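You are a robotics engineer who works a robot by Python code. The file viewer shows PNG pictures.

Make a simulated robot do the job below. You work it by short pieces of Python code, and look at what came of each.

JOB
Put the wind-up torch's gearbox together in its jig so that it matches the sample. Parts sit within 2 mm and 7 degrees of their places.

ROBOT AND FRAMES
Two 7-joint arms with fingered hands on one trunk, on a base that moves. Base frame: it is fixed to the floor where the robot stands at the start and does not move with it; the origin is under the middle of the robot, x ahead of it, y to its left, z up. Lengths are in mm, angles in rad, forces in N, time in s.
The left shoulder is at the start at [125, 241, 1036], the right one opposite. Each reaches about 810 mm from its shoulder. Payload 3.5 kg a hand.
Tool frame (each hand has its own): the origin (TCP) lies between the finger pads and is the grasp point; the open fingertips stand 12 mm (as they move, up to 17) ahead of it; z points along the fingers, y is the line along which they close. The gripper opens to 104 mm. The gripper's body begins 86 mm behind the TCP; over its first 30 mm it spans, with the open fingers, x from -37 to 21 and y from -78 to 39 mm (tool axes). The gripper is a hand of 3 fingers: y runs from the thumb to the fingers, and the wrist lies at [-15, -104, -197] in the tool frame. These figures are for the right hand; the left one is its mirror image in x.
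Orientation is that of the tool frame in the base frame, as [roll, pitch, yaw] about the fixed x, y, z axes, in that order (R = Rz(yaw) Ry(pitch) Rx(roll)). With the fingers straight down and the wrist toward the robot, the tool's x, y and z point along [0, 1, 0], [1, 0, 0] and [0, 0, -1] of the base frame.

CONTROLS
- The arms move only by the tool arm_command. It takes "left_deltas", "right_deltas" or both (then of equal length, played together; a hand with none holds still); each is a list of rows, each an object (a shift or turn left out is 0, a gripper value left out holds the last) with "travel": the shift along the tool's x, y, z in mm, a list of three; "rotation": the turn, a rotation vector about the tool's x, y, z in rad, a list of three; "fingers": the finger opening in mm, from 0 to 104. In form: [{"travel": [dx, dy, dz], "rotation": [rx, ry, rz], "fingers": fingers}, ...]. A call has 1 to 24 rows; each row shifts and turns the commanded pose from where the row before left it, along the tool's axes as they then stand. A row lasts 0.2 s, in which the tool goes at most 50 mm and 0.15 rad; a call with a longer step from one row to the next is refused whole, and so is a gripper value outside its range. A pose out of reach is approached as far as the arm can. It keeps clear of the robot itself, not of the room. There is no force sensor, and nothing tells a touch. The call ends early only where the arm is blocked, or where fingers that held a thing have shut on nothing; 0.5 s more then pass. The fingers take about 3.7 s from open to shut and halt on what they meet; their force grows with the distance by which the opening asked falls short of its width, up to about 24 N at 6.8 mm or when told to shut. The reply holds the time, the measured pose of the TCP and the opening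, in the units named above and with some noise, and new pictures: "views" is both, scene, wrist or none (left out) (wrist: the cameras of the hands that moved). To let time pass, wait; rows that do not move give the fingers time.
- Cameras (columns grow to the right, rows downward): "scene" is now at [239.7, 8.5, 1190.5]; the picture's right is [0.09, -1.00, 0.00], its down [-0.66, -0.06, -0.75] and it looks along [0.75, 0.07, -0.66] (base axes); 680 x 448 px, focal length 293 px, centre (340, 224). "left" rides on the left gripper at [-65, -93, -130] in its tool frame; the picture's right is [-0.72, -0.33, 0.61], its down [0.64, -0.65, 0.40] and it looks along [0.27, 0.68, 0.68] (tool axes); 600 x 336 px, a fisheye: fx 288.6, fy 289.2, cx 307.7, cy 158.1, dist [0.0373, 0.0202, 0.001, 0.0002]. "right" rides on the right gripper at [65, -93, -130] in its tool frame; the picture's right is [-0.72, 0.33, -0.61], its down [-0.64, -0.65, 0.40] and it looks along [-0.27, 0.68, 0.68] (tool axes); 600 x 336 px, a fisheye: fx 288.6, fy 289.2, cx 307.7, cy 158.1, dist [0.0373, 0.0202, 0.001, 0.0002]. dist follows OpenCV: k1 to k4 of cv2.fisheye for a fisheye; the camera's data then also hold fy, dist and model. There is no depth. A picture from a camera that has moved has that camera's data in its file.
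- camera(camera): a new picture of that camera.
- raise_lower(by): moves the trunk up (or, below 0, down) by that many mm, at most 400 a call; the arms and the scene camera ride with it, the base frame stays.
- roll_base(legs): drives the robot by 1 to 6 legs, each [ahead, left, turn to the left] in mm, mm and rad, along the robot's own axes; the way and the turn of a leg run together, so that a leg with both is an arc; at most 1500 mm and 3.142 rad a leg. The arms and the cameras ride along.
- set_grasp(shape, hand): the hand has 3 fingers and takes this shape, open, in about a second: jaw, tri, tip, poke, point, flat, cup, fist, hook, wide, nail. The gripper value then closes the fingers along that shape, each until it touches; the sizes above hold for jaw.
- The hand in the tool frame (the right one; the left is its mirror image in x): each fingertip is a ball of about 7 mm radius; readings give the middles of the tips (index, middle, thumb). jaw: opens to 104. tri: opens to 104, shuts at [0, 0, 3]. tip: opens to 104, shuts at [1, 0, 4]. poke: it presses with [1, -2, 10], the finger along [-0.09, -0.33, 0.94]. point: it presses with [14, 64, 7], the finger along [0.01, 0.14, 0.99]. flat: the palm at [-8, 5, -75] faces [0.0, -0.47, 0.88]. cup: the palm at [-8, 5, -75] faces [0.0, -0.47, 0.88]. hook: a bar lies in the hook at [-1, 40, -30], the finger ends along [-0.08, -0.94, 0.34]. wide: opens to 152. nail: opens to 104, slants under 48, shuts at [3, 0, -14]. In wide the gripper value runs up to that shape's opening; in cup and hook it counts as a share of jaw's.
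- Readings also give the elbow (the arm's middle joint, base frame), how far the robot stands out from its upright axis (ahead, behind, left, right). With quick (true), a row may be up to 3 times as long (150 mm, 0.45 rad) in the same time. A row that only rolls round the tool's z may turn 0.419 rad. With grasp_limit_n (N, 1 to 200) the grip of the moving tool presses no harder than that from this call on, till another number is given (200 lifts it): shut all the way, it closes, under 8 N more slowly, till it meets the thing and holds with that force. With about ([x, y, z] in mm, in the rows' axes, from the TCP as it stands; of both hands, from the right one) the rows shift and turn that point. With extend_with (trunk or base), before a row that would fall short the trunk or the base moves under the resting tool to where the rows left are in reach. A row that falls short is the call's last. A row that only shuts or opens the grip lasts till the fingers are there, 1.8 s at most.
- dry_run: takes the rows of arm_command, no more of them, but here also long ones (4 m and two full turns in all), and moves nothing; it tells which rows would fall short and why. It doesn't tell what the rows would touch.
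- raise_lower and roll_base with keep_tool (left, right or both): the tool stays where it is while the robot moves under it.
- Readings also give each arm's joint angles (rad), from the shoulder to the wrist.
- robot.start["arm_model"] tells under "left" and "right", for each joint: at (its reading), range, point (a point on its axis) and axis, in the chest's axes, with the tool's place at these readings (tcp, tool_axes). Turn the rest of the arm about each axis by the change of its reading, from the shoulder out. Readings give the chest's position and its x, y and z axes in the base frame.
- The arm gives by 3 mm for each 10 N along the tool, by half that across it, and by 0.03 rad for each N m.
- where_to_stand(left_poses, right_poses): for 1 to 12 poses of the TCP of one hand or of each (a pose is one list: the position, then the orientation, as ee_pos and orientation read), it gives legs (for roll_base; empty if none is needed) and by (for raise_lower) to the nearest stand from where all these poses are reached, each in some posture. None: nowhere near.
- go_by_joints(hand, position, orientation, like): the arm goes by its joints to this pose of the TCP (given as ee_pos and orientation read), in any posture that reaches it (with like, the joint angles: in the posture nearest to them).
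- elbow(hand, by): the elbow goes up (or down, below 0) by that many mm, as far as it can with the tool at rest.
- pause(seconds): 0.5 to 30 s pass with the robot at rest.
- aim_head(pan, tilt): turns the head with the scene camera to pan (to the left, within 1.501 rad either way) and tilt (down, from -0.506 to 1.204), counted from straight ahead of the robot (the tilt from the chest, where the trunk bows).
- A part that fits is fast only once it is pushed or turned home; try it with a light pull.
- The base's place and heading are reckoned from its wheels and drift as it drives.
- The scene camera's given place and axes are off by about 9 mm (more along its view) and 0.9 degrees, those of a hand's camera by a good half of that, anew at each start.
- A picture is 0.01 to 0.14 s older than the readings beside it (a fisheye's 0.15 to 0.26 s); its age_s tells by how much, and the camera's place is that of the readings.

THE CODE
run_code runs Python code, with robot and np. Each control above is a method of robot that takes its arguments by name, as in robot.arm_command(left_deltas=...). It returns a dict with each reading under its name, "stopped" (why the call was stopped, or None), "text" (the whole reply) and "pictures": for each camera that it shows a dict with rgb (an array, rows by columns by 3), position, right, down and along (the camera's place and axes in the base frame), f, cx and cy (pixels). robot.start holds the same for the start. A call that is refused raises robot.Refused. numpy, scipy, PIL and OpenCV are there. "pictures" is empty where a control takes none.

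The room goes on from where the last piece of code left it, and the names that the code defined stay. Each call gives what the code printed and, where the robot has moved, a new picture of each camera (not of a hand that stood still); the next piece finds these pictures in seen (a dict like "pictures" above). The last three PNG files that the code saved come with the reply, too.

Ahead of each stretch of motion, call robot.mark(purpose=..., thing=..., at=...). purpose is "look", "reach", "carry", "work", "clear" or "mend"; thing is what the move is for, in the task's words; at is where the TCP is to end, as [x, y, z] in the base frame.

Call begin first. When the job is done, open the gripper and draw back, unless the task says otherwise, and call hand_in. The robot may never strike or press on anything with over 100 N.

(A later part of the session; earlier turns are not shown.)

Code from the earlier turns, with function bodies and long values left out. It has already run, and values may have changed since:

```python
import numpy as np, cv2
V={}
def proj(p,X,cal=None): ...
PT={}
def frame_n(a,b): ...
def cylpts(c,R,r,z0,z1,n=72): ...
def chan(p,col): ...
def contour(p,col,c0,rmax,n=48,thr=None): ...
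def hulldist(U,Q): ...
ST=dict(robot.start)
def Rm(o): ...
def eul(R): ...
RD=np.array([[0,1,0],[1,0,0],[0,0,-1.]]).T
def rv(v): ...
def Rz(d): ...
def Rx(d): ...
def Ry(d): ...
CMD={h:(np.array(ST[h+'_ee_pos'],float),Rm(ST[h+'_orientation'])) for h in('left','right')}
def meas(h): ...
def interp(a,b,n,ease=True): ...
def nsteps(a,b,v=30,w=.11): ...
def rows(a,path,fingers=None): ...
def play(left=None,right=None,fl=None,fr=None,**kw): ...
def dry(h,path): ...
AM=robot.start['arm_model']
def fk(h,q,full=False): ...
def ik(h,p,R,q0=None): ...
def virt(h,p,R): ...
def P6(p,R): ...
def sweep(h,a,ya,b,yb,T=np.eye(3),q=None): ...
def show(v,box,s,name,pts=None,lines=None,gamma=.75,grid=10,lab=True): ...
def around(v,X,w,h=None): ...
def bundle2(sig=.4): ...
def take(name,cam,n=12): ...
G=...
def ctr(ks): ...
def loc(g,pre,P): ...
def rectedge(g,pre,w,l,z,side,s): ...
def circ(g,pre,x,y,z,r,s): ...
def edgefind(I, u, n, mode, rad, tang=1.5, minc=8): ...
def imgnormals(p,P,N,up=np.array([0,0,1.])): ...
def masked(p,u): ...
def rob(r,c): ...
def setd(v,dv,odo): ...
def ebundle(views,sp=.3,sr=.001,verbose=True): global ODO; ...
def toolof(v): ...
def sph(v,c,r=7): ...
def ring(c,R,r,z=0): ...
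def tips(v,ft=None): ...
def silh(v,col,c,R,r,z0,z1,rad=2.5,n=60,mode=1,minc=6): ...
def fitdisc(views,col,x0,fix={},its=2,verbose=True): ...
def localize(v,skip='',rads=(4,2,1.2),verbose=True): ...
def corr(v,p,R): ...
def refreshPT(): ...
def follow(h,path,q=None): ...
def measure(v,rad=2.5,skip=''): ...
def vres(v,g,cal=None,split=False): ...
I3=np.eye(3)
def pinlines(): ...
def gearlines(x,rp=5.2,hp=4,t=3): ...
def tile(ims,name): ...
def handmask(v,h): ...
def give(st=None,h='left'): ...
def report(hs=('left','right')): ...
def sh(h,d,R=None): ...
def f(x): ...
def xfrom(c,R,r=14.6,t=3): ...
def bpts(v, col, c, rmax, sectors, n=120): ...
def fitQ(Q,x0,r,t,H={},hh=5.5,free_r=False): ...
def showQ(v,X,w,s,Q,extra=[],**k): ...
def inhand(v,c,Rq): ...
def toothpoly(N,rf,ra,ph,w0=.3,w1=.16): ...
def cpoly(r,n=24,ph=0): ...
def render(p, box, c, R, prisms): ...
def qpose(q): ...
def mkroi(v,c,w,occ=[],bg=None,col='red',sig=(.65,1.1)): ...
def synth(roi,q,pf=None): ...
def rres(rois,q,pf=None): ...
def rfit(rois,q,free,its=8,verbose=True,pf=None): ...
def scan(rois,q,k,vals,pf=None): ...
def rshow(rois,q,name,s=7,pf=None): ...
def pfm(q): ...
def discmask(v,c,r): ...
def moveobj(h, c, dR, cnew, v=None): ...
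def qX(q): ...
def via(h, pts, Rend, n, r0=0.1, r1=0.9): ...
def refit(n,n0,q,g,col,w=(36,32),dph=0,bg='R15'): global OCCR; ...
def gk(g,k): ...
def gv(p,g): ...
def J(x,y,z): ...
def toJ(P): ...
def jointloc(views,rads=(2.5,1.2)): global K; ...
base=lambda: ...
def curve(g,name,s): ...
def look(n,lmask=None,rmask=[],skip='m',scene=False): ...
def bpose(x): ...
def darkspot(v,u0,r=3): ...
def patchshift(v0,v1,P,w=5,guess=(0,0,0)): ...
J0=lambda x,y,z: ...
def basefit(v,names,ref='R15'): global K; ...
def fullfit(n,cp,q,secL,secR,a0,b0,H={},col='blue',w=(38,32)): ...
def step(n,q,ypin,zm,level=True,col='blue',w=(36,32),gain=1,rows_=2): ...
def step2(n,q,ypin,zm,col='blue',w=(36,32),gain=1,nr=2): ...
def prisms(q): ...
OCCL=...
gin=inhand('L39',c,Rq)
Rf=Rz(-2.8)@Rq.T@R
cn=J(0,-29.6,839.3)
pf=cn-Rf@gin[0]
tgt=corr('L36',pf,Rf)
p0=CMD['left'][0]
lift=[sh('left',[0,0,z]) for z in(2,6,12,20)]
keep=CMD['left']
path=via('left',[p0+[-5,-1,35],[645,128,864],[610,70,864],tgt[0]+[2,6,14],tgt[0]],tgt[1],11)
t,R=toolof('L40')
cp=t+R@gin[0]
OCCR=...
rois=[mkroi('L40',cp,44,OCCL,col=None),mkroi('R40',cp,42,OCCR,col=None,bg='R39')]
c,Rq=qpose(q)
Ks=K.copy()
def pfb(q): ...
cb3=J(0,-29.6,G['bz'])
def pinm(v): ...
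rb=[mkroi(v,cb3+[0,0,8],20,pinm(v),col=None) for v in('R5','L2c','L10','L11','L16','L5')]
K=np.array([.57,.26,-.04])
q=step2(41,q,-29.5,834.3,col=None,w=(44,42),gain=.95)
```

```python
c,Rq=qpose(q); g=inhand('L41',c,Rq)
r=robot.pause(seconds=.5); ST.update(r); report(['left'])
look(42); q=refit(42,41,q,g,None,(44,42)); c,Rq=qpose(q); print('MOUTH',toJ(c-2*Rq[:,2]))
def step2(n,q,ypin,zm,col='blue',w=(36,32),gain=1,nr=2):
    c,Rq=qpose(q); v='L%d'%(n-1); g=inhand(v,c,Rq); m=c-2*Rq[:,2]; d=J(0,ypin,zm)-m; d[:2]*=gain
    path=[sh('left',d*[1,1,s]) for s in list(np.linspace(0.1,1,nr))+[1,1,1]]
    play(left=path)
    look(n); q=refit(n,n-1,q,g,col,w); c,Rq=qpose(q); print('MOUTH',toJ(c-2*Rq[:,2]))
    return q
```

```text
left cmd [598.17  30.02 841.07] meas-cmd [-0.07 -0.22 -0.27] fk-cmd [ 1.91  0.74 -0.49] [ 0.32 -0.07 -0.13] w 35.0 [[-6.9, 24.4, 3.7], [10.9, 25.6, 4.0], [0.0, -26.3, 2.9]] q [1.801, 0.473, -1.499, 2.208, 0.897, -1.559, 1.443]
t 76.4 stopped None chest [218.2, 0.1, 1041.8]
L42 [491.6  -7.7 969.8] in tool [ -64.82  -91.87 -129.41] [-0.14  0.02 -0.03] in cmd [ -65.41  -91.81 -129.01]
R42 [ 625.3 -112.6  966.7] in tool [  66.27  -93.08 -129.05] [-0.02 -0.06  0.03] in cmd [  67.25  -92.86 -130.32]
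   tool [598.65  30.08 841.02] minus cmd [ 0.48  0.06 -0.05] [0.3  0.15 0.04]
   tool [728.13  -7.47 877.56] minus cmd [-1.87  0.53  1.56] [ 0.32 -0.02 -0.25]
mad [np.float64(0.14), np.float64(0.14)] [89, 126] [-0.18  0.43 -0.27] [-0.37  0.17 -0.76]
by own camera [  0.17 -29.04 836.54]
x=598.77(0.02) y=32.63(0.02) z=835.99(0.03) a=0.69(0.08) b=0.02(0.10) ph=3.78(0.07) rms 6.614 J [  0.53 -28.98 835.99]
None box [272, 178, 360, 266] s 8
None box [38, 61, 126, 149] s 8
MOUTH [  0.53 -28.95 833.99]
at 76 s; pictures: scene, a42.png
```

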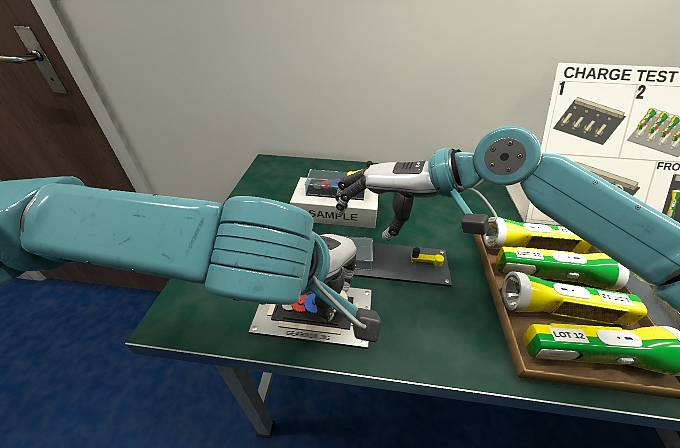

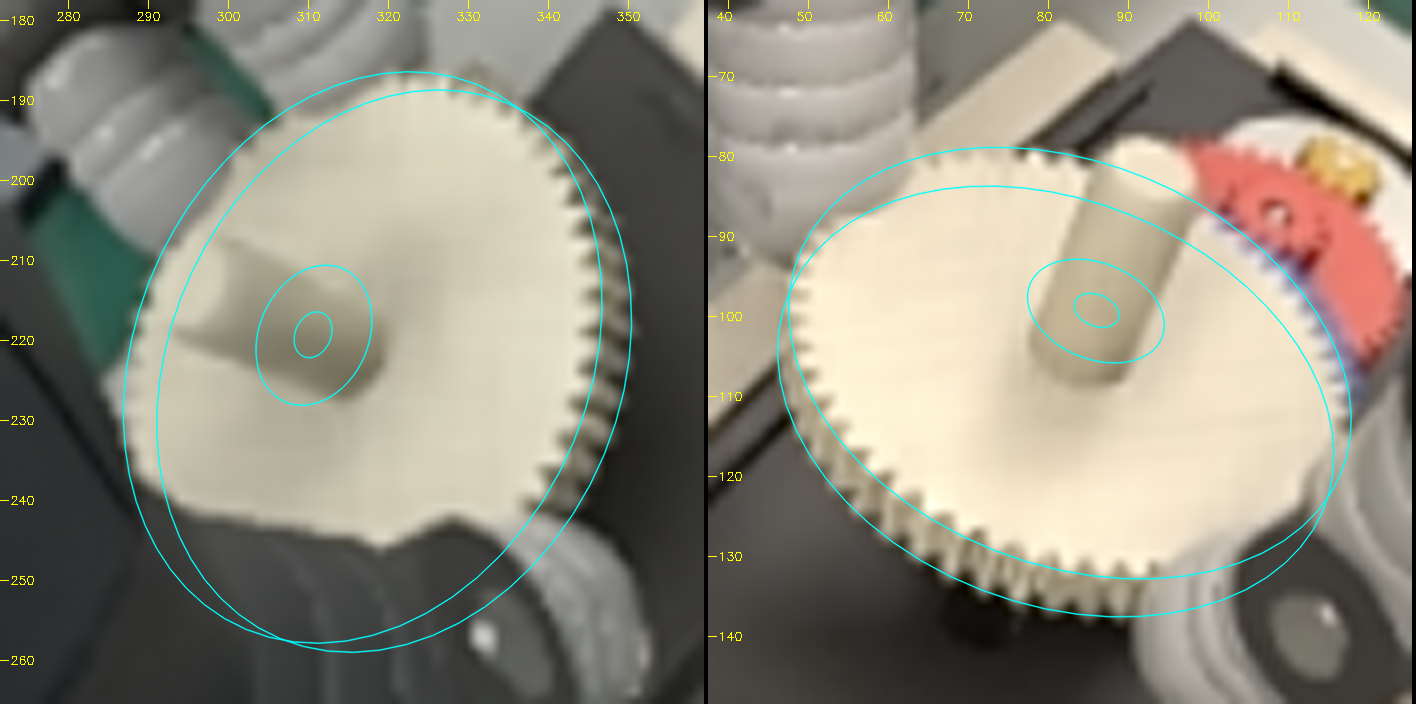

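```python
q=step2(43,q,-29.5,833.3,col=None,w=(44,42),gain=1.0)
```

```text
left cmd [597.62  29.49 840.38] meas-cmd [ 0.48 -0.99 -0.28] fk-cmd [ 1.68 -0.12 -0.83] [ 0.23 -0.02 -0.05] w 35.0 [[-6.9, 24.4, 3.7], [10.9, 25.6, 4.0], [0.0, -26.3, 2.9]] q [1.799, 0.469, -1.501, 2.208, 0.894, -1.56, 1.449]
t 77.5 stopped None chest [218.2, -0.0, 1041.8]
L43 [490.4  -8.8 968.7] in tool [ -64.95  -93.08 -129.02] [-0.21 -0.09 -0.02] in cmd [ -66.14  -92.29 -128.6 ]
R43 [ 625.3 -112.6  966.7] in tool [  66.27  -93.08 -129.05] [-0.02 -0.06  0.04] in cmd [  67.25  -92.86 -130.32]
   tool [597.7   29.   840.08] minus cmd [ 0.08 -0.49 -0.29] [0.34 0.13 0.08]
   tool [728.12  -7.44 877.6 ] minus cmd [-1.88  0.56  1.6 ] [ 0.32 -0.02 -0.25]
mad [np.float64(0.14), np.float64(0.13)] [94, 125] [ 0.03  0.3  -0.19] [-0.39  0.21 -0.71]
by own camera [ -0.37 -30.09 835.06]
x=597.88(0.02) y=31.60(0.02) z=834.99(0.03) a=0.72(0.09) b=-0.03(0.11) ph=3.84(0.07) rms 6.608 J [ -0.31 -30.04 834.99]
None box [272, 178, 360, 266] s 8
None box [36, 64, 124, 152] s 8
MOUTH [ -0.31 -30.02 832.99]
at 78 s; pictures: scene, a43.png
```

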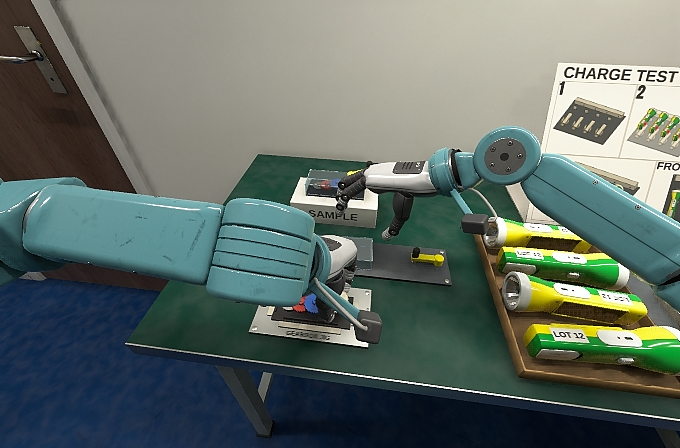

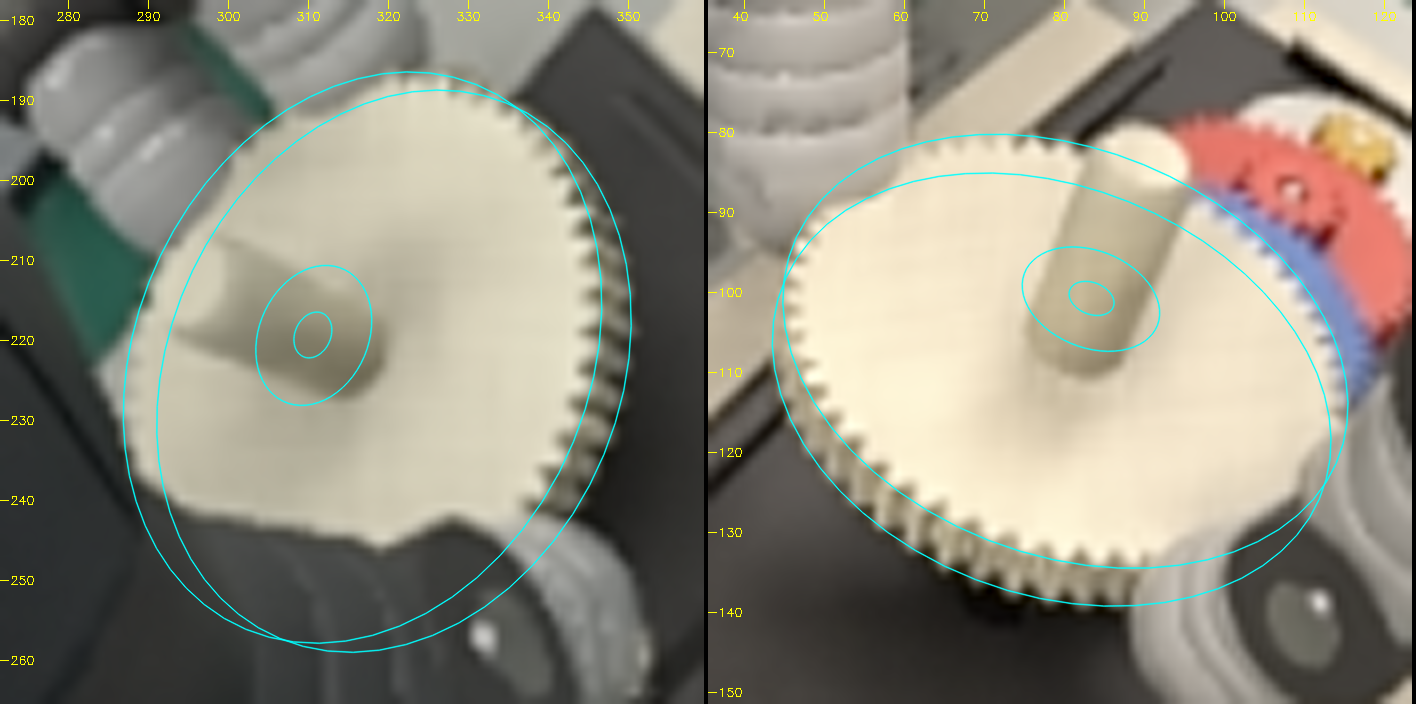

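```python
q=step2(44,q,-29.5,831.0,col=None,w=(44,42),gain=.55,nr=3)
basefit('R44',['ribNR','ribR1','cNR','cFR','cNL'],ref='R5'); print(toJ(qpose(q)[0]))
```

```text
left cmd [597.8   29.77 838.38] meas-cmd [-0.5   0.63  0.22] fk-cmd [ 1.25  0.47 -0.16] [ 0.23 -0.04 -0.18] w 35.0 [[-6.9, 24.4, 3.7], [10.9, 25.6, 4.0], [0.0, -26.3, 2.9]] q [1.796, 0.473, -1.503, 2.211, 0.89, -1.557, 1.447]
t 78.8 stopped None chest [218.2, -0.0, 1041.8]
L44 [491.2  -8.4 966.9] in tool [ -65.97  -91.14 -128.71] [-0.15 -0.09 -0.04] in cmd [ -65.85  -91.73 -128.79]
R44 [ 625.3 -112.6  966.7] in tool [  66.27  -93.12 -128.95] [-0.02 -0.06  0.04] in cmd [  67.25  -92.86 -130.32]
   tool [597.77  29.94 838.53] minus cmd [-0.03  0.17  0.14] [0.33 0.09 0.06]
   tool [728.15  -7.5  877.56] minus cmd [-1.85  0.5   1.56] [ 0.34 -0.02 -0.24]
mad [np.float64(0.15), np.float64(0.12)] [87, 124] [-0.79  0.9  -0.01] [-0.35  0.09 -0.79]
by own camera [ -0.28 -29.1  833.44]
x=597.89(0.02) y=32.47(0.02) z=833.56(0.03) a=0.48(0.09) b=0.03(0.10) ph=3.83(0.08) rms 6.69 J [ -0.34 -29.17 833.56]
None box [272, 178, 360, 266] s 8
None box [36, 65, 124, 153] s 8
MOUTH [ -0.34 -29.15 831.56]
ribNR [0.36 0.46] 0.19
ribR1 [0.11 0.56] 0.31
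cNR [0.25 0.45] 0.09
cFR [0.17 0.25] 0.09
cNL [0.57 0.49] 0.09
K [ 0.41  0.38 -0.21] 0.0914374240224397
[ -0.09 -29.28 833.56]
at 79 s; pictures: scene, a44.png
```

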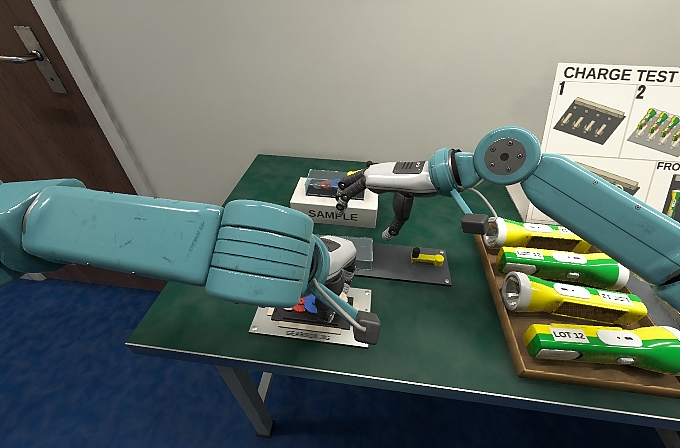

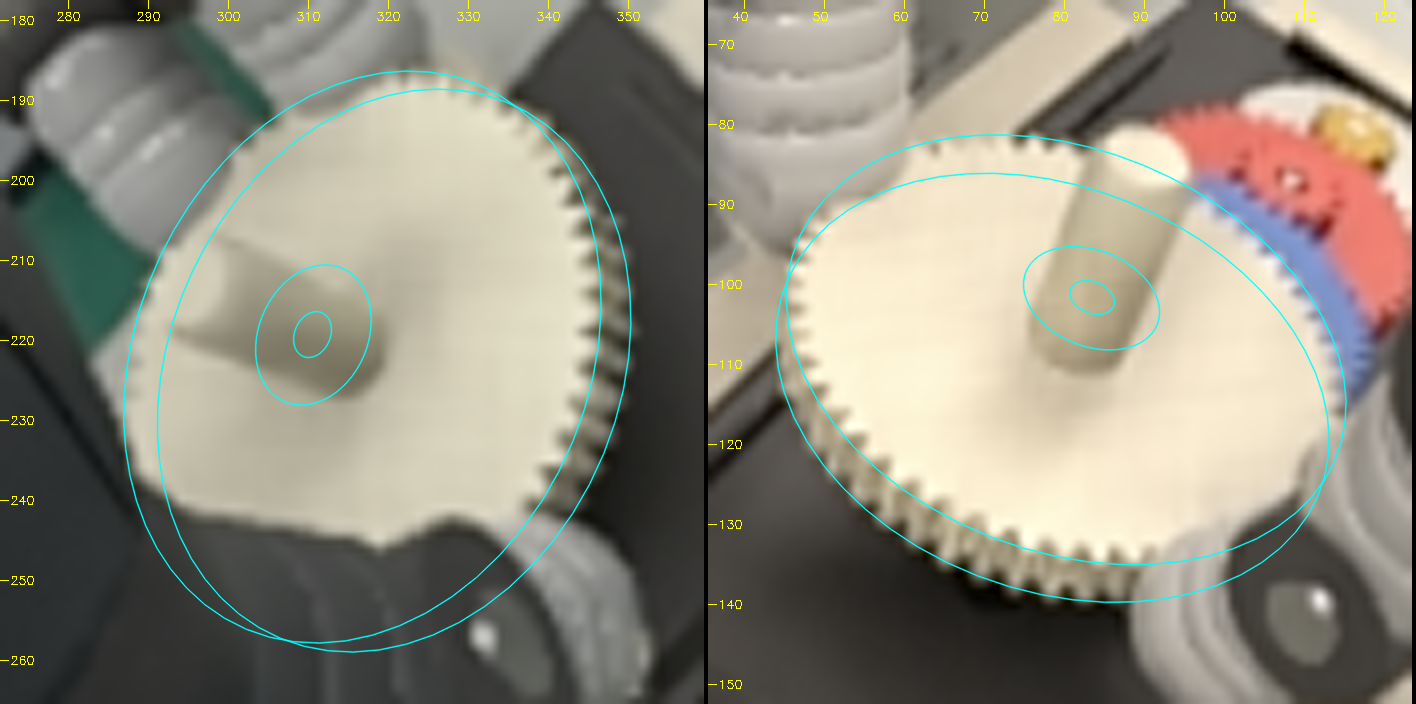

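```python
path=[sh('left',[.1,-.15,-z]) for z in(1.5,3.3,5.3,7.5,7.5,7.5,7.5,7.5)]
r=play(left=path,fl=[None]*5+[47,None,None])
look(45); cn=J(0,-29.5,824.6)
basefit('R45',['ribNR','ribR1','cNR','cFR','cNL'],ref='R5')
OL=[[(275,240),(293,246),(316,251),(327,247),(338,247),(355,255),(355,275),(275,275)],[(270,165),(327,165),(324,186),(316,190),(304,194),(299,203),(290,208),(270,208)]]
tp=tips('L45'); OR=[proj(V['R45'],sph('R45',t_,10)) for t_ in tp]
rois=[mkroi('L45',cn,44,OL,col=None),mkroi('R45',cn,42,OR,col=None,bg='R39')]
q.update(x=cn[0],y=cn[1],z=cn[2],a=0,b=0); q=rfit(rois,q,list('xyzab')); q,_=scan(rois,q,'ph',np.arange(0,6.9,.7)); QW=rfit(rois,q,list('xyzab')+['ph'])
tile([show(v,around(v,cn,ww),s,None,lines=gearlines(qX(QW),t=4,rp=4,hp=17.4)) for v,ww,s in(('L45',55,7),('R45',55,7))],'a45.png')
```

```text
left cmd [597.9   29.62 830.88] meas-cmd [ 0.5  -0.12 -0.08] fk-cmd [ 1.14  0.72 -0.7 ] [ 0.3  -0.04 -0.2 ] w 45.7 [[-5.7, 31.2, 4.5], [11.4, 29.9, 4.1], [-0.4, -31.3, 2.7]] q [1.78, 0.473, -1.517, 2.21, 0.866, -1.55, 1.45]
t 81.3 stopped None chest [218.2, 0.1, 1041.8]
L45 [491.3  -7.5 958.6] in tool [ -64.5   -92.58 -128.22] [-0.1  -0.14 -0.01] in cmd [ -64.84  -92.01 -128.  ]
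R45 [ 625.2 -112.6  966.8] in tool [  66.36  -93.11 -129.06] [-0.02 -0.06  0.04] in cmd [  67.35  -92.86 -130.42]
   tool [597.86  29.96 830.18] minus cmd [-0.04  0.34 -0.7 ] [0.26 0.03 0.07]
   tool [728.11  -7.47 877.63] minus cmd [-1.89  0.53  1.63] [ 0.32 -0.03 -0.24]
mad [np.float64(0.14), np.float64(0.13)] [81, 117] [-0.92  0.15 -0.12] [-0.31  0.16 -0.81]
ribNR [0.32 0.42] 0.22
ribR1 [0.1  0.58] 0.24
cNR [0.1  0.51] 0.13
cFR [0.1  0.29] 0.09
cNL [0.55 0.53] 0.09
K [ 0.35  0.41 -0.23] 0.0835548269841153
x=597.79(0.01) y=32.53(0.02) z=824.95(0.02) a=0.32(0.08) b=0.17(0.08) rms 6.519 J [ -0.13 -29.26 824.95]
x=597.77(0.02) y=32.55(0.02) z=824.93(0.02) a=0.35(0.08) b=0.20(0.08) ph=4.03(0.06) rms 6.501 J [ -0.14 -29.23 824.93]
None box [262, 166, 372, 276] s 7
None box [21, 64, 131, 174] s 7
at 81 s; pictures: scene, left, a45.png
```

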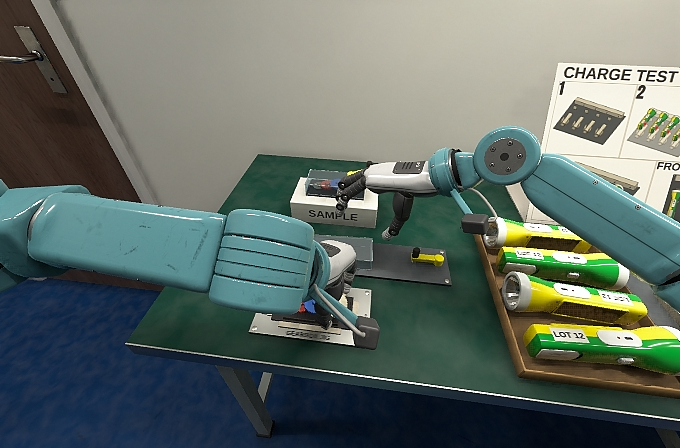

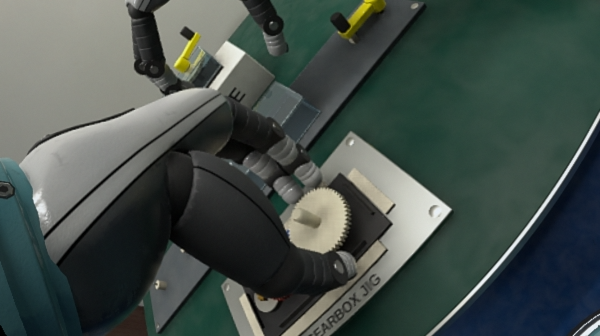

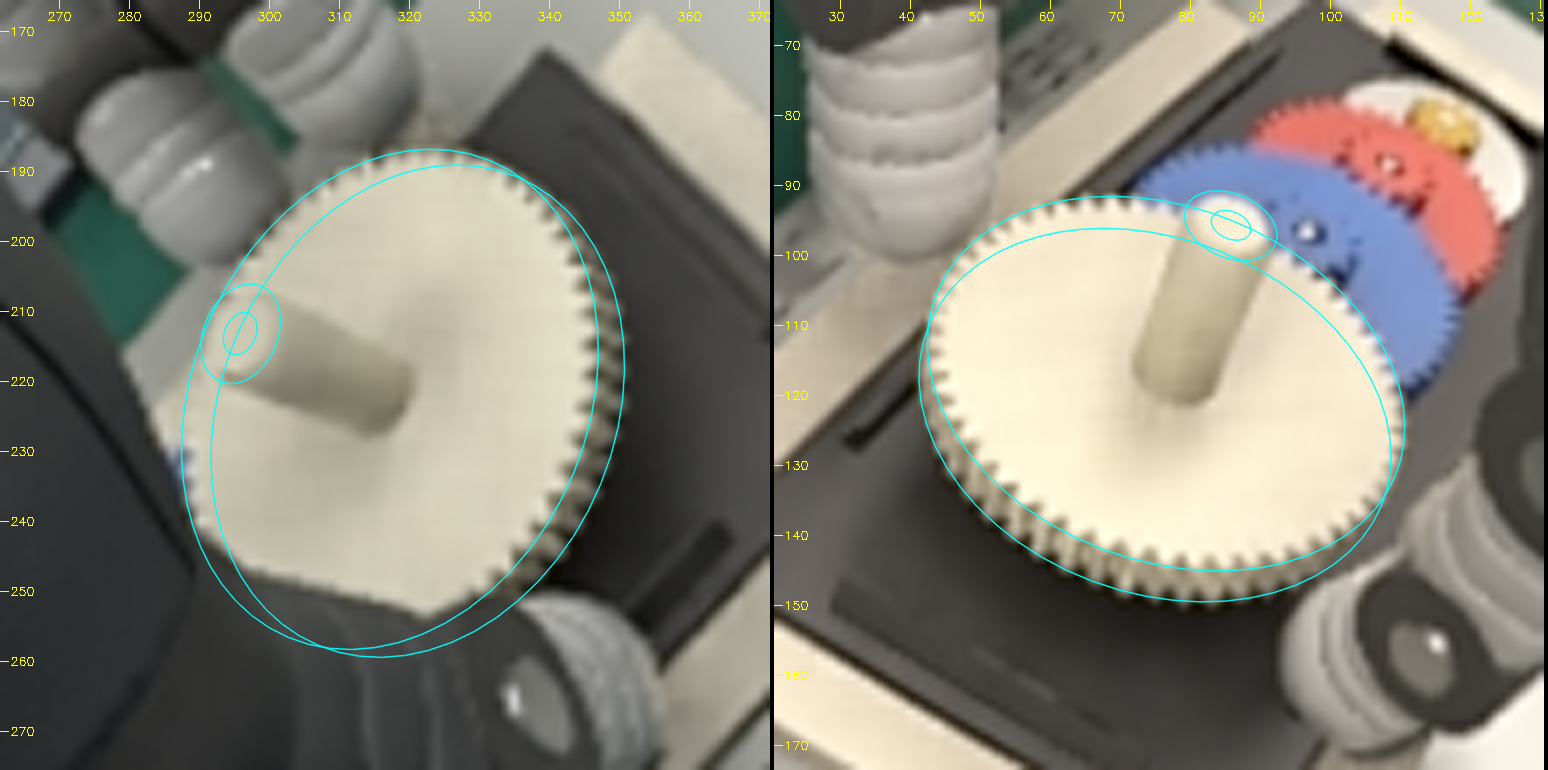

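```python
take('S46','scene')
show('S46',[0,0,680,448],2,'s46.png')
show('L45',[0,0,600,336],2,'l45f.png')
show('R45',[0,0,600,336],2,'r45f.png')
print(list(V.keys()))
```

```text
s46.png box [0, 0, 680, 448] s 2
l45f.png box [0, 0, 600, 336] s 2
r45f.png box [0, 0, 600, 336] s 2
['S0', 'R0', 'L0', 'S1', 'R1', 'L1', 'L2', 'S2', 'R2', 'L2b', 'S2b', 'R2b', 'L2c', 'S2c', 'R2c', 'L3', 'S3', 'R3', 'R4', 'L4', 'S4', 'R5', 'L5', 'S5', 'L6', 'R6', 'S6', 'L7', 'R7', 'L8', 'R8', 'S8', 'L9', 'R9', 'S9', 'L10', 'R10', 'S10', 'L11', 'R11', 'L12', 'R12', 'L13', 'R13', 'L14', 'R14', 'L15', 'R15', 'L16', 'R16', 'L17', 'R17', 'L18', 'R18', 'L19', 'R19', 'L20', 'R20', 'L21', 'R21', 'S21', 'L22', 'R22', 'L23', 'R23', 'L24', 'R24', 'L25', 'R25', 'L26', 'R26', 'L27', 'R27', 'L28', 'R28', 'L29', 'R29', 'L30', 'R30', 'L31', 'R31', 'L32', 'R32', 'L33', 'R33', 'L34', 'R34', 'L35', 'R35', 'L36', 'R36', 'L37', 'R37', 'L38', 'R38', 'L39', 'R39', 'L40', 'R40', 'L41', 'R41', 'L42', 'R42', 'L43', 'R43', 'L44', 'R44', 'L45', 'R45', 'S46']
at 81 s; pictures: s46.png, l45f.png, r45f.png
```

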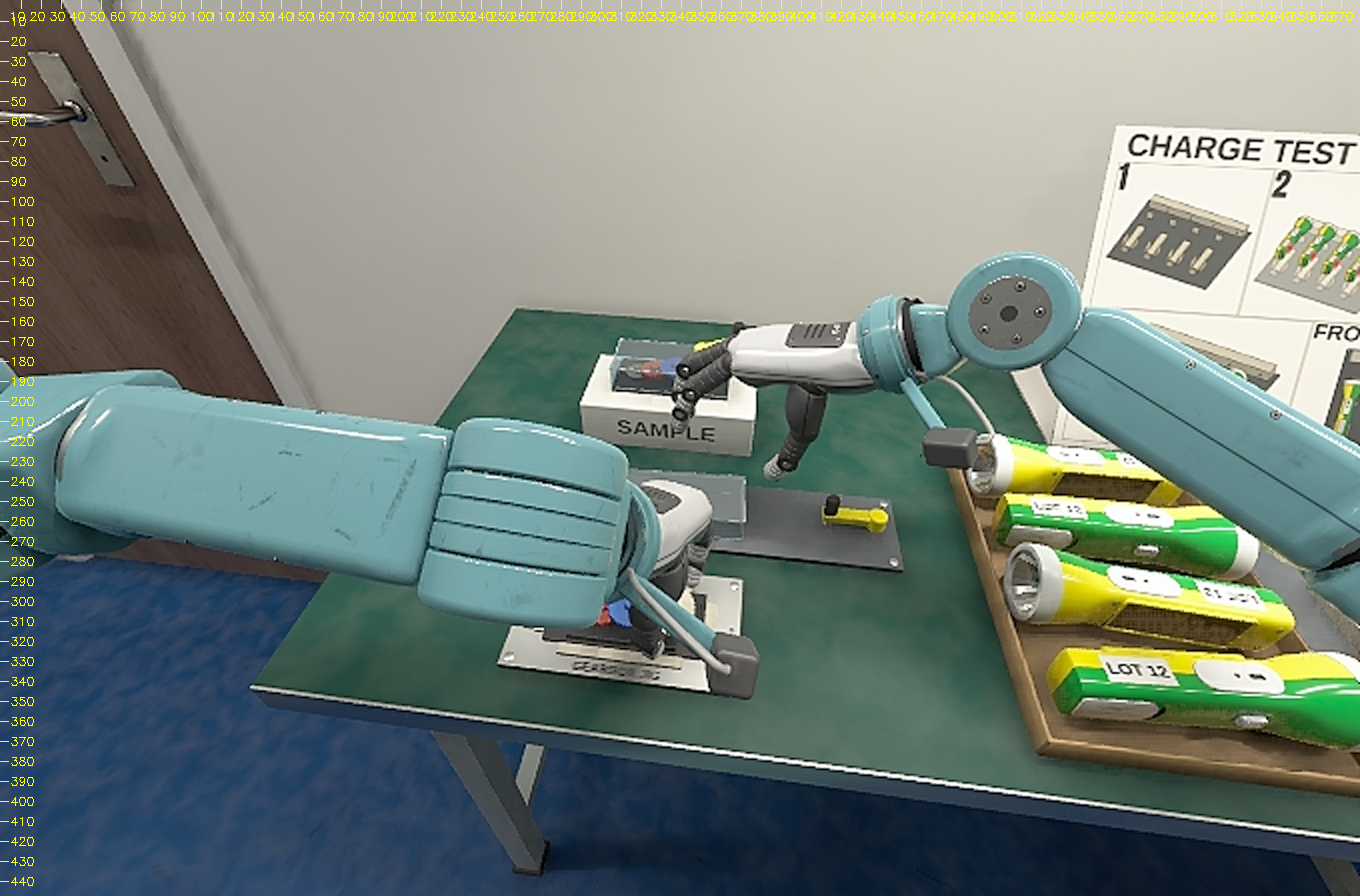

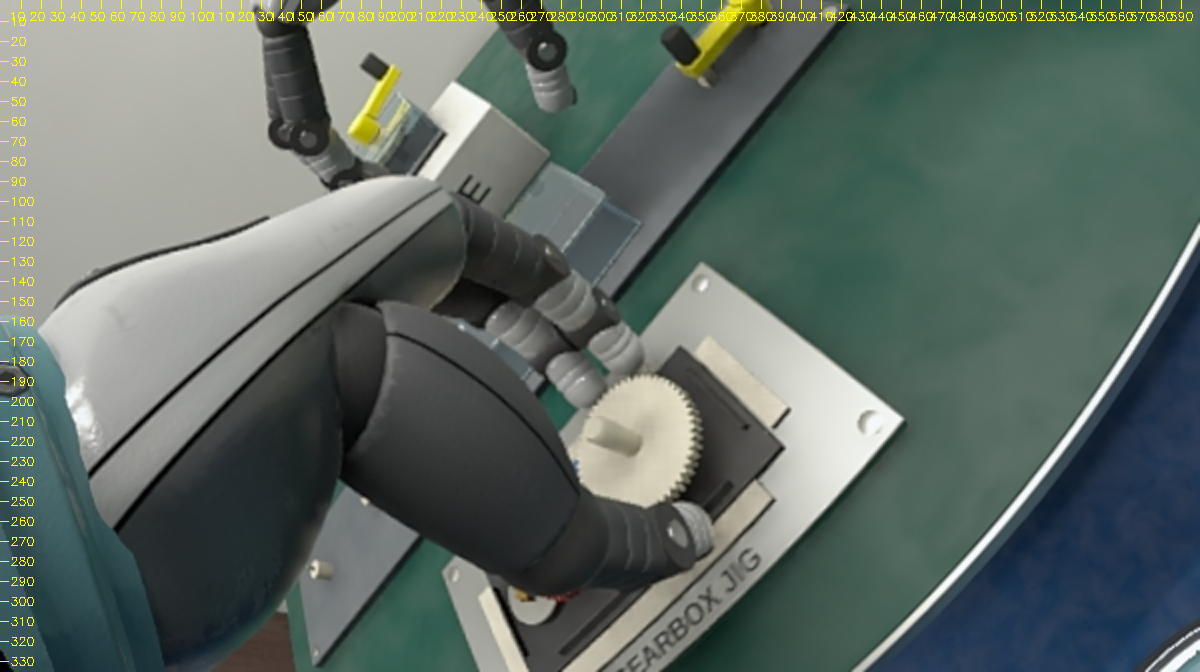

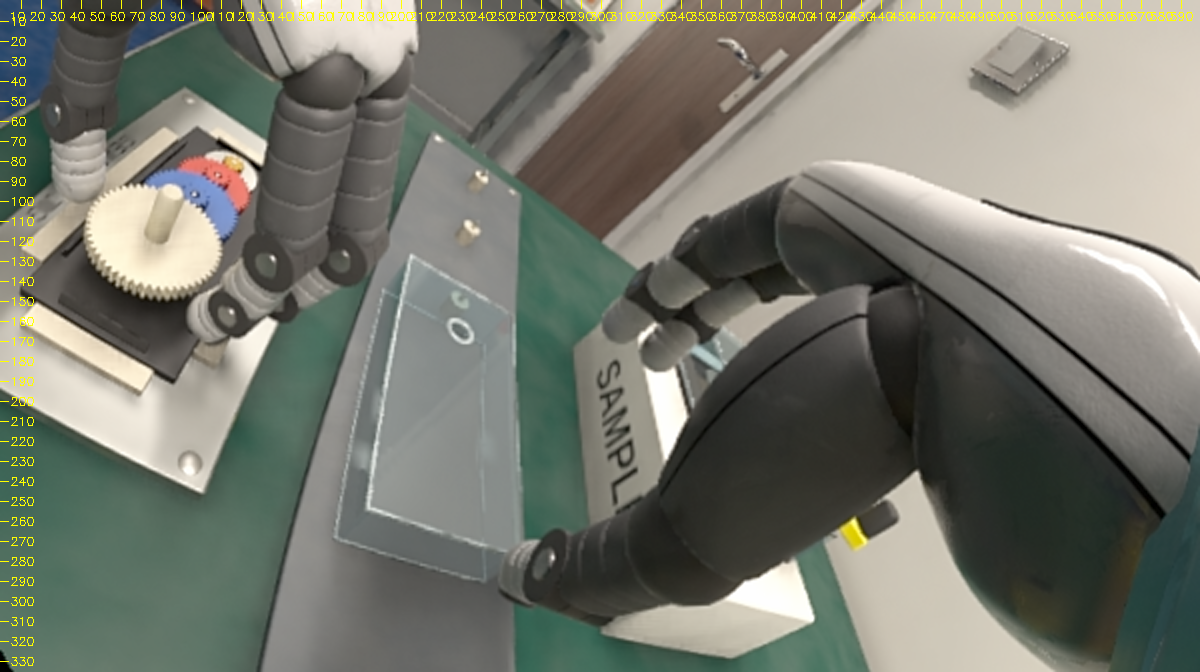

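```python
print(np.array(AM['left']['range']).T); print(np.array(AM['right']['range']).T)
report()
def sweep(h,p0,y0,p1,y1,pre=None,tilt=0,q=None):
    path=[]
    Rt=Ry(tilt)
    ys=np.degrees(np.arctan2(CMD[h][1][1,1],CMD[h][1][0,1]))
    for s in np.linspace(0,1,12): path.append((CMD[h][0]*(1-s)+np.array(p0)*s+[0,0,40*np.sin(np.pi*s)],Rz(ys+(y0-ys)*s)@Ry(tilt*s)@RD))
    for s in np.linspace(0,1,19): path.append((np.array(p0)*(1-s)+np.array(p1)*s+[0,0,50*np.sin(np.pi*s)],Rz(y0+(y1-y0)*s)@Rt@RD))
    o=follow(h,path)
    print(h,y0,y1,'tilt',tilt,'maxerr',round(max(e for q,e,_ in o),1))
    for i in (11,20,30): print('   ',o[i][0].round(2),round(o[i][1],1),'elbow',o[i][2][3].round(),'wrist',o[i][2][5].round())
    return o
for tilt in (0,10,20):
    sweep('left',[709.6,33.6,823],0,[599,61.5,827],-182.5,tilt=tilt)
    sweep('left',[709.6,33.6,823],-180,[599,61.5,827],-2.5,tilt=tilt)
    sweep('right',[709.6,33.6,823],0,[599,61.5,827],177.5,tilt=tilt)
    sweep('right',[709.6,33.6,823],180,[599,61.5,827],-2.5,tilt=tilt)
```

```text
[[-1.15 -0.4  -2.57  0.03 -2.86 -2.01 -3.  ]
 [ 2.97  2.57  2.57  2.51  2.86  2.01  3.  ]]
[[-1.15 -0.4  -2.57  0.03 -2.86 -2.01 -3.  ]
 [ 2.97  2.57  2.57  2.51  2.86  2.01  3.  ]]
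left cmd [597.9   29.62 830.88] meas-cmd [ 0.5  -0.12 -0.08] fk-cmd [ 1.14  0.72 -0.7 ] [ 0.3  -0.04 -0.2 ] w 45.7 [[-5.7, 31.2, 4.5], [11.4, 29.9, 4.1], [-0.4, -31.3, 2.7]] q [1.78, 0.473, -1.517, 2.21, 0.866, -1.55, 1.45]
right cmd [730.  -8. 876.] meas-cmd [-0.6  0.3  2.1] fk-cmd [1.03 1.14 1.79] [ 0.31 -0.15 -0.19] w 74.3 [[6.3, 42.0, 4.9], [-10.8, 43.1, 3.2], [-0.3, -44.2, 3.0]] q [1.566, 0.515, -1.14, 1.513, 1.663, -0.887, -0.442]
t 81.3 stopped None chest [218.2, 0.1, 1041.8]
left 0 -182.5 tilt 0 maxerr 0.0
    [ 1.78  0.35 -1.52  1.76  0.86 -1.5   1.41] 0.0 elbow [ 529.  318. 1012.] wrist [ 605.   49. 1020.]
    [ 1.75  0.56 -1.29  1.67  1.7  -1.18 -0.35] 0.0 elbow [ 506.  378. 1012.] wrist [ 659.  152. 1071.]
    [ 1.72  0.18 -1.37  1.24  1.96 -2.01 -1.98] 0.0 elbow [537. 266. 997.] wrist [ 703.   42. 1024.]
left -180 -2.5 tilt 0 maxerr 225.5
    [ 1.92 -0.3  -2.33  0.2   2.63 -2.01 -2.65] 29.3 elbow [ 520.  132. 1031.] wrist [ 781.   32. 1026.]
    [ 1.94 -0.2  -2.08  0.03  2.74 -1.76 -1.48] 90.3 elbow [ 528.  157. 1043.] wrist [ 804.  118. 1071.]
    [ 1.65  0.49 -1.4   2.25  0.8  -1.78  1.56] 0.0 elbow [511. 357. 980.] wrist [ 495.   81. 1024.]
right 0 177.5 tilt 0 maxerr 0.0
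    [ 1.78  0.14 -1.51  1.58  0.84 -1.53  1.43] 0.0 elbow [ 539. -253. 1009.] wrist [ 605.   19. 1020.]
    [ 1.75  0.3  -1.3   1.54  1.56 -1.17 -0.18] 0.0 elbow [ 533. -303. 1010.] wrist [ 655.  -59. 1071.]
    [ 1.74 -0.25 -1.33  0.74  1.87 -1.98 -1.99] 0.0 elbow [ 521. -139. 1007.] wrist [ 704.   72. 1024.]
right 180 -2.5 tilt 0 maxerr 141.0
    [ 1.86 -0.37 -1.64  0.2   2.   -1.99 -2.5 ] 51.5 elbow [ 508. -105. 1033.] wrist [ 759.   20. 1030.]
    [ 1.94 -0.37 -1.41  0.03  2.07 -1.62 -1.31] 71.5 elbow [ 507. -104. 1059.] wrist [ 773.  -20. 1075.]
    [ 1.74  0.04 -1.5   1.88  0.83 -1.83  1.75] 0.0 elbow [ 538. -224.  999.] wrist [ 494.   51. 1024.]
left 0 -182.5 tilt 10 maxerr 0.0
    [ 1.79  0.31 -1.47  1.59  1.05 -1.51  1.27] 0.0 elbow [ 532.  306. 1016.] wrist [ 641.   49. 1035.]
    [ 1.78  0.45 -1.28  1.59  1.63 -1.37 -0.29] 0.0 elbow [ 521.  346. 1019.] wrist [ 665.  116. 1086.]
    [ 1.71  0.24 -1.32  1.45  1.84 -1.93 -1.89] 0.0 elbow [534. 285. 994.] wrist [ 667.   43. 1039.]
left -180 -2.5 tilt 10 maxerr 194.5
    [ 1.86 -0.29 -1.47  0.2   1.7  -1.99 -2.6 ] 1.5 elbow [ 518.  126. 1036.] wrist [ 776.   19. 1036.]
    [ 1.96 -0.27 -1.42  0.03  1.92 -1.77 -1.4 ] 87.8 elbow [ 519.  133. 1066.] wrist [ 792.   77. 1089.]
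    [ 1.73  0.49 -1.41  2.12  1.03 -1.7   1.51] 0.0 elbow [ 515.  356. 1000.] wrist [ 531.   80. 1039.]
right 0 177.5 tilt 10 maxerr 0.0
    [ 1.83  0.1  -1.52  1.41  1.07 -1.49  1.31] 0.0 elbow [ 540. -242. 1025.] wrist [ 641.   19. 1035.]
    [ 1.82  0.18 -1.32  1.41  1.56 -1.33 -0.17] 0.0 elbow [ 539. -268. 1027.] wrist [ 662.  -24. 1086.]
    [ 1.75 -0.15 -1.35  1.03  1.8  -1.87 -1.85] 0.0 elbow [ 530. -167. 1006.] wrist [ 668.   74. 1039.]
right 180 -2.5 tilt 10 maxerr 90.8
    [ 1.85 -0.4  -1.37  0.2   1.63 -1.93 -2.5 ] 24.8 elbow [ 505.  -98. 1037.] wrist [ 751.   34. 1038.]
    [ 1.97 -0.4  -1.57  0.1   2.08 -1.62 -1.2 ] 64.0 elbow [ 502.  -96. 1063.] wrist [ 759.   13. 1090.]
    [ 2.07  0.05 -1.75  1.77  1.27 -1.47  1.81] 0.0 elbow [ 535. -226. 1090.] wrist [ 530.   49. 1039.]
left 0 -182.5 tilt 20 maxerr 0.0
    [ 1.8   0.25 -1.44  1.4   1.21 -1.54  1.13] 0.0 elbow [ 536.  288. 1019.] wrist [ 679.   49. 1044.]
    [ 1.82  0.33 -1.3   1.49  1.58 -1.53 -0.27] 0.0 elbow [ 532.  312. 1029.] wrist [ 671.   79. 1095.]
    [ 1.72  0.3  -1.34  1.64  1.73 -1.85 -1.8 ] 0.0 elbow [531. 302. 997.] wrist [ 629.   45. 1048.]
left -180 -2.5 tilt 20 maxerr 0.0
    [ 1.83 -0.   -1.44  0.87  1.69 -1.83 -2.23] 0.0 elbow [ 539.  212. 1027.] wrist [ 740.   18. 1044.]
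    [ 1.86  0.3  -1.35  1.42  1.7  -1.55 -0.64] 0.0 elbow [ 534.  304. 1038.] wrist [ 681.   73. 1095.]
    [ 1.83  0.47 -1.48  1.97  1.27 -1.61  1.43] 0.0 elbow [ 519.  352. 1027.] wrist [ 569.   78. 1048.]
right 0 177.5 tilt 20 maxerr 0.0
    [ 1.86  0.04 -1.52  1.2   1.27 -1.49  1.16] 0.0 elbow [ 540. -224. 1033.] wrist [ 679.   19. 1044.]
    [ 1.87  0.06 -1.37  1.25  1.56 -1.48 -0.19] 0.0 elbow [ 540. -230. 1043.] wrist [ 669.   13. 1095.]
    [ 1.77 -0.09 -1.39  1.25  1.72 -1.77 -1.73] 0.0 elbow [ 534. -185. 1012.] wrist [ 630.   75. 1048.]
right 180 -2.5 tilt 20 maxerr 4.5
    [ 1.86 -0.34 -1.46  0.39  1.66 -1.83 -2.39] 0.0 elbow [ 513. -114. 1037.] wrist [ 740.   49. 1044.]
    [ 1.88  0.02 -1.37  1.17  1.67 -1.51 -0.58] 0.0 elbow [ 539. -219. 1045.] wrist [ 680.   18. 1095.]
    [ 1.88  0.06 -1.54  1.64  1.29 -1.61  1.61] 0.0 elbow [ 540. -231. 1040.] wrist [ 568.   48. 1048.]
at 81 s; pictures: none, as the robot has not moved
```

```python
C=(PT['hub']+PT['knob'])/2-[0,0,6]
res=[]
for v in V:
    try:
        u=proj(V[v],C)[0]
    except Exception as e: continue
    H,W=V[v]['rgb'].shape[:2]
    if 10<u[0]<W-10 and 10<u[1]<H-10: res.append((round(np.linalg.norm(V[v]['position']-C)),v,u.round()))
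print(sorted(res,key=lambda x:x[0]))
```

```text
[(277, 'L44', array([362.,  16.])), (279, 'L41', array([365.,  19.])), (279, 'L42', array([364.,  18.])), (279, 'L43', array([362.,  18.])), (280, 'L40', array([364.,  21.])), (297, 'L6', array([544.,  49.])), (297, 'L7', array([544.,  50.])), (297, 'L8', array([544.,  50.])), (317, 'L9', array([541.,  79.])), (320, 'L3', array([533.,  64.])), (320, 'L4', array([533.,  64.])), (320, 'L5', array([533.,  64.])), (323, 'L30', array([418.,  65.])), (323, 'L31', array([421.,  72.])), (327, 'L32', array([420.,  73.])), (350, 'L2c', array([510.,  12.])), (351, 'L2', array([510.,  11.])), (351, 'L2b', array([509.,  12.])), (443, 'R1', array([222., 170.])), (443, 'R2', array([222., 171.])), (443, 'R2b', array([222., 171.])), (443, 'R2c', array([222., 171.])), (443, 'R3', array([222., 170.])), (509, 'R0', array([254., 127.])), (522, 'S2c', array([427., 256.])), (523, 'S1', array([427., 256.])), (523, 'S2', array([427., 256.])), (523, 'S2b', array([427., 256.])), (523, 'S3', array([427., 256.])), (523, 'S4', array([427., 256.])), (523, 'S5', array([427., 256.])), (523, 'S6', array([427., 256.])), (523, 'S8', array([427., 256.])), (523, 'S46', array([427., 256.])), (524, 'S9', array([427., 256.])), (524, 'S10', array([427., 256.])), (524, 'S21', array([427., 256.])), (584, 'L1', array([554.,  26.])), (603, 'S0', array([419., 215.]))]
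at 81 s; pictures: none, as the robot has not moved
```

```python
tile([show(v,around(v,C,38,30),7,None,gamma=1) for v in ['L40','L31','L6']],'crk1.png')
tile([show(v,around(v,C,26,22),10,None,gamma=1) for v in ['R1','S46','L3']],'crk2.png')
CS=(PT['Shub']+PT['Sknob'])/2-[0,0,6]
tile([show(v,around(v,CS,36,32),7,None,gamma=1) for v in ['L45','L31','L3']],'crk3.png')
```

```text
None box [326, 0, 402, 51] s 7
None box [382, 41, 458, 101] s 7
None box [505, 18, 581, 78] s 7
None box [195, 148, 247, 192] s 10
None box [400, 233, 452, 277] s 10
None box [506, 42, 558, 86] s 10
None box [145, 14, 217, 78] s 7
None box [218, 0, 290, 55] s 7
None box [292, 0, 364, 55] s 7
at 81 s; pictures: crk1.png, crk2.png, crk3.png
```

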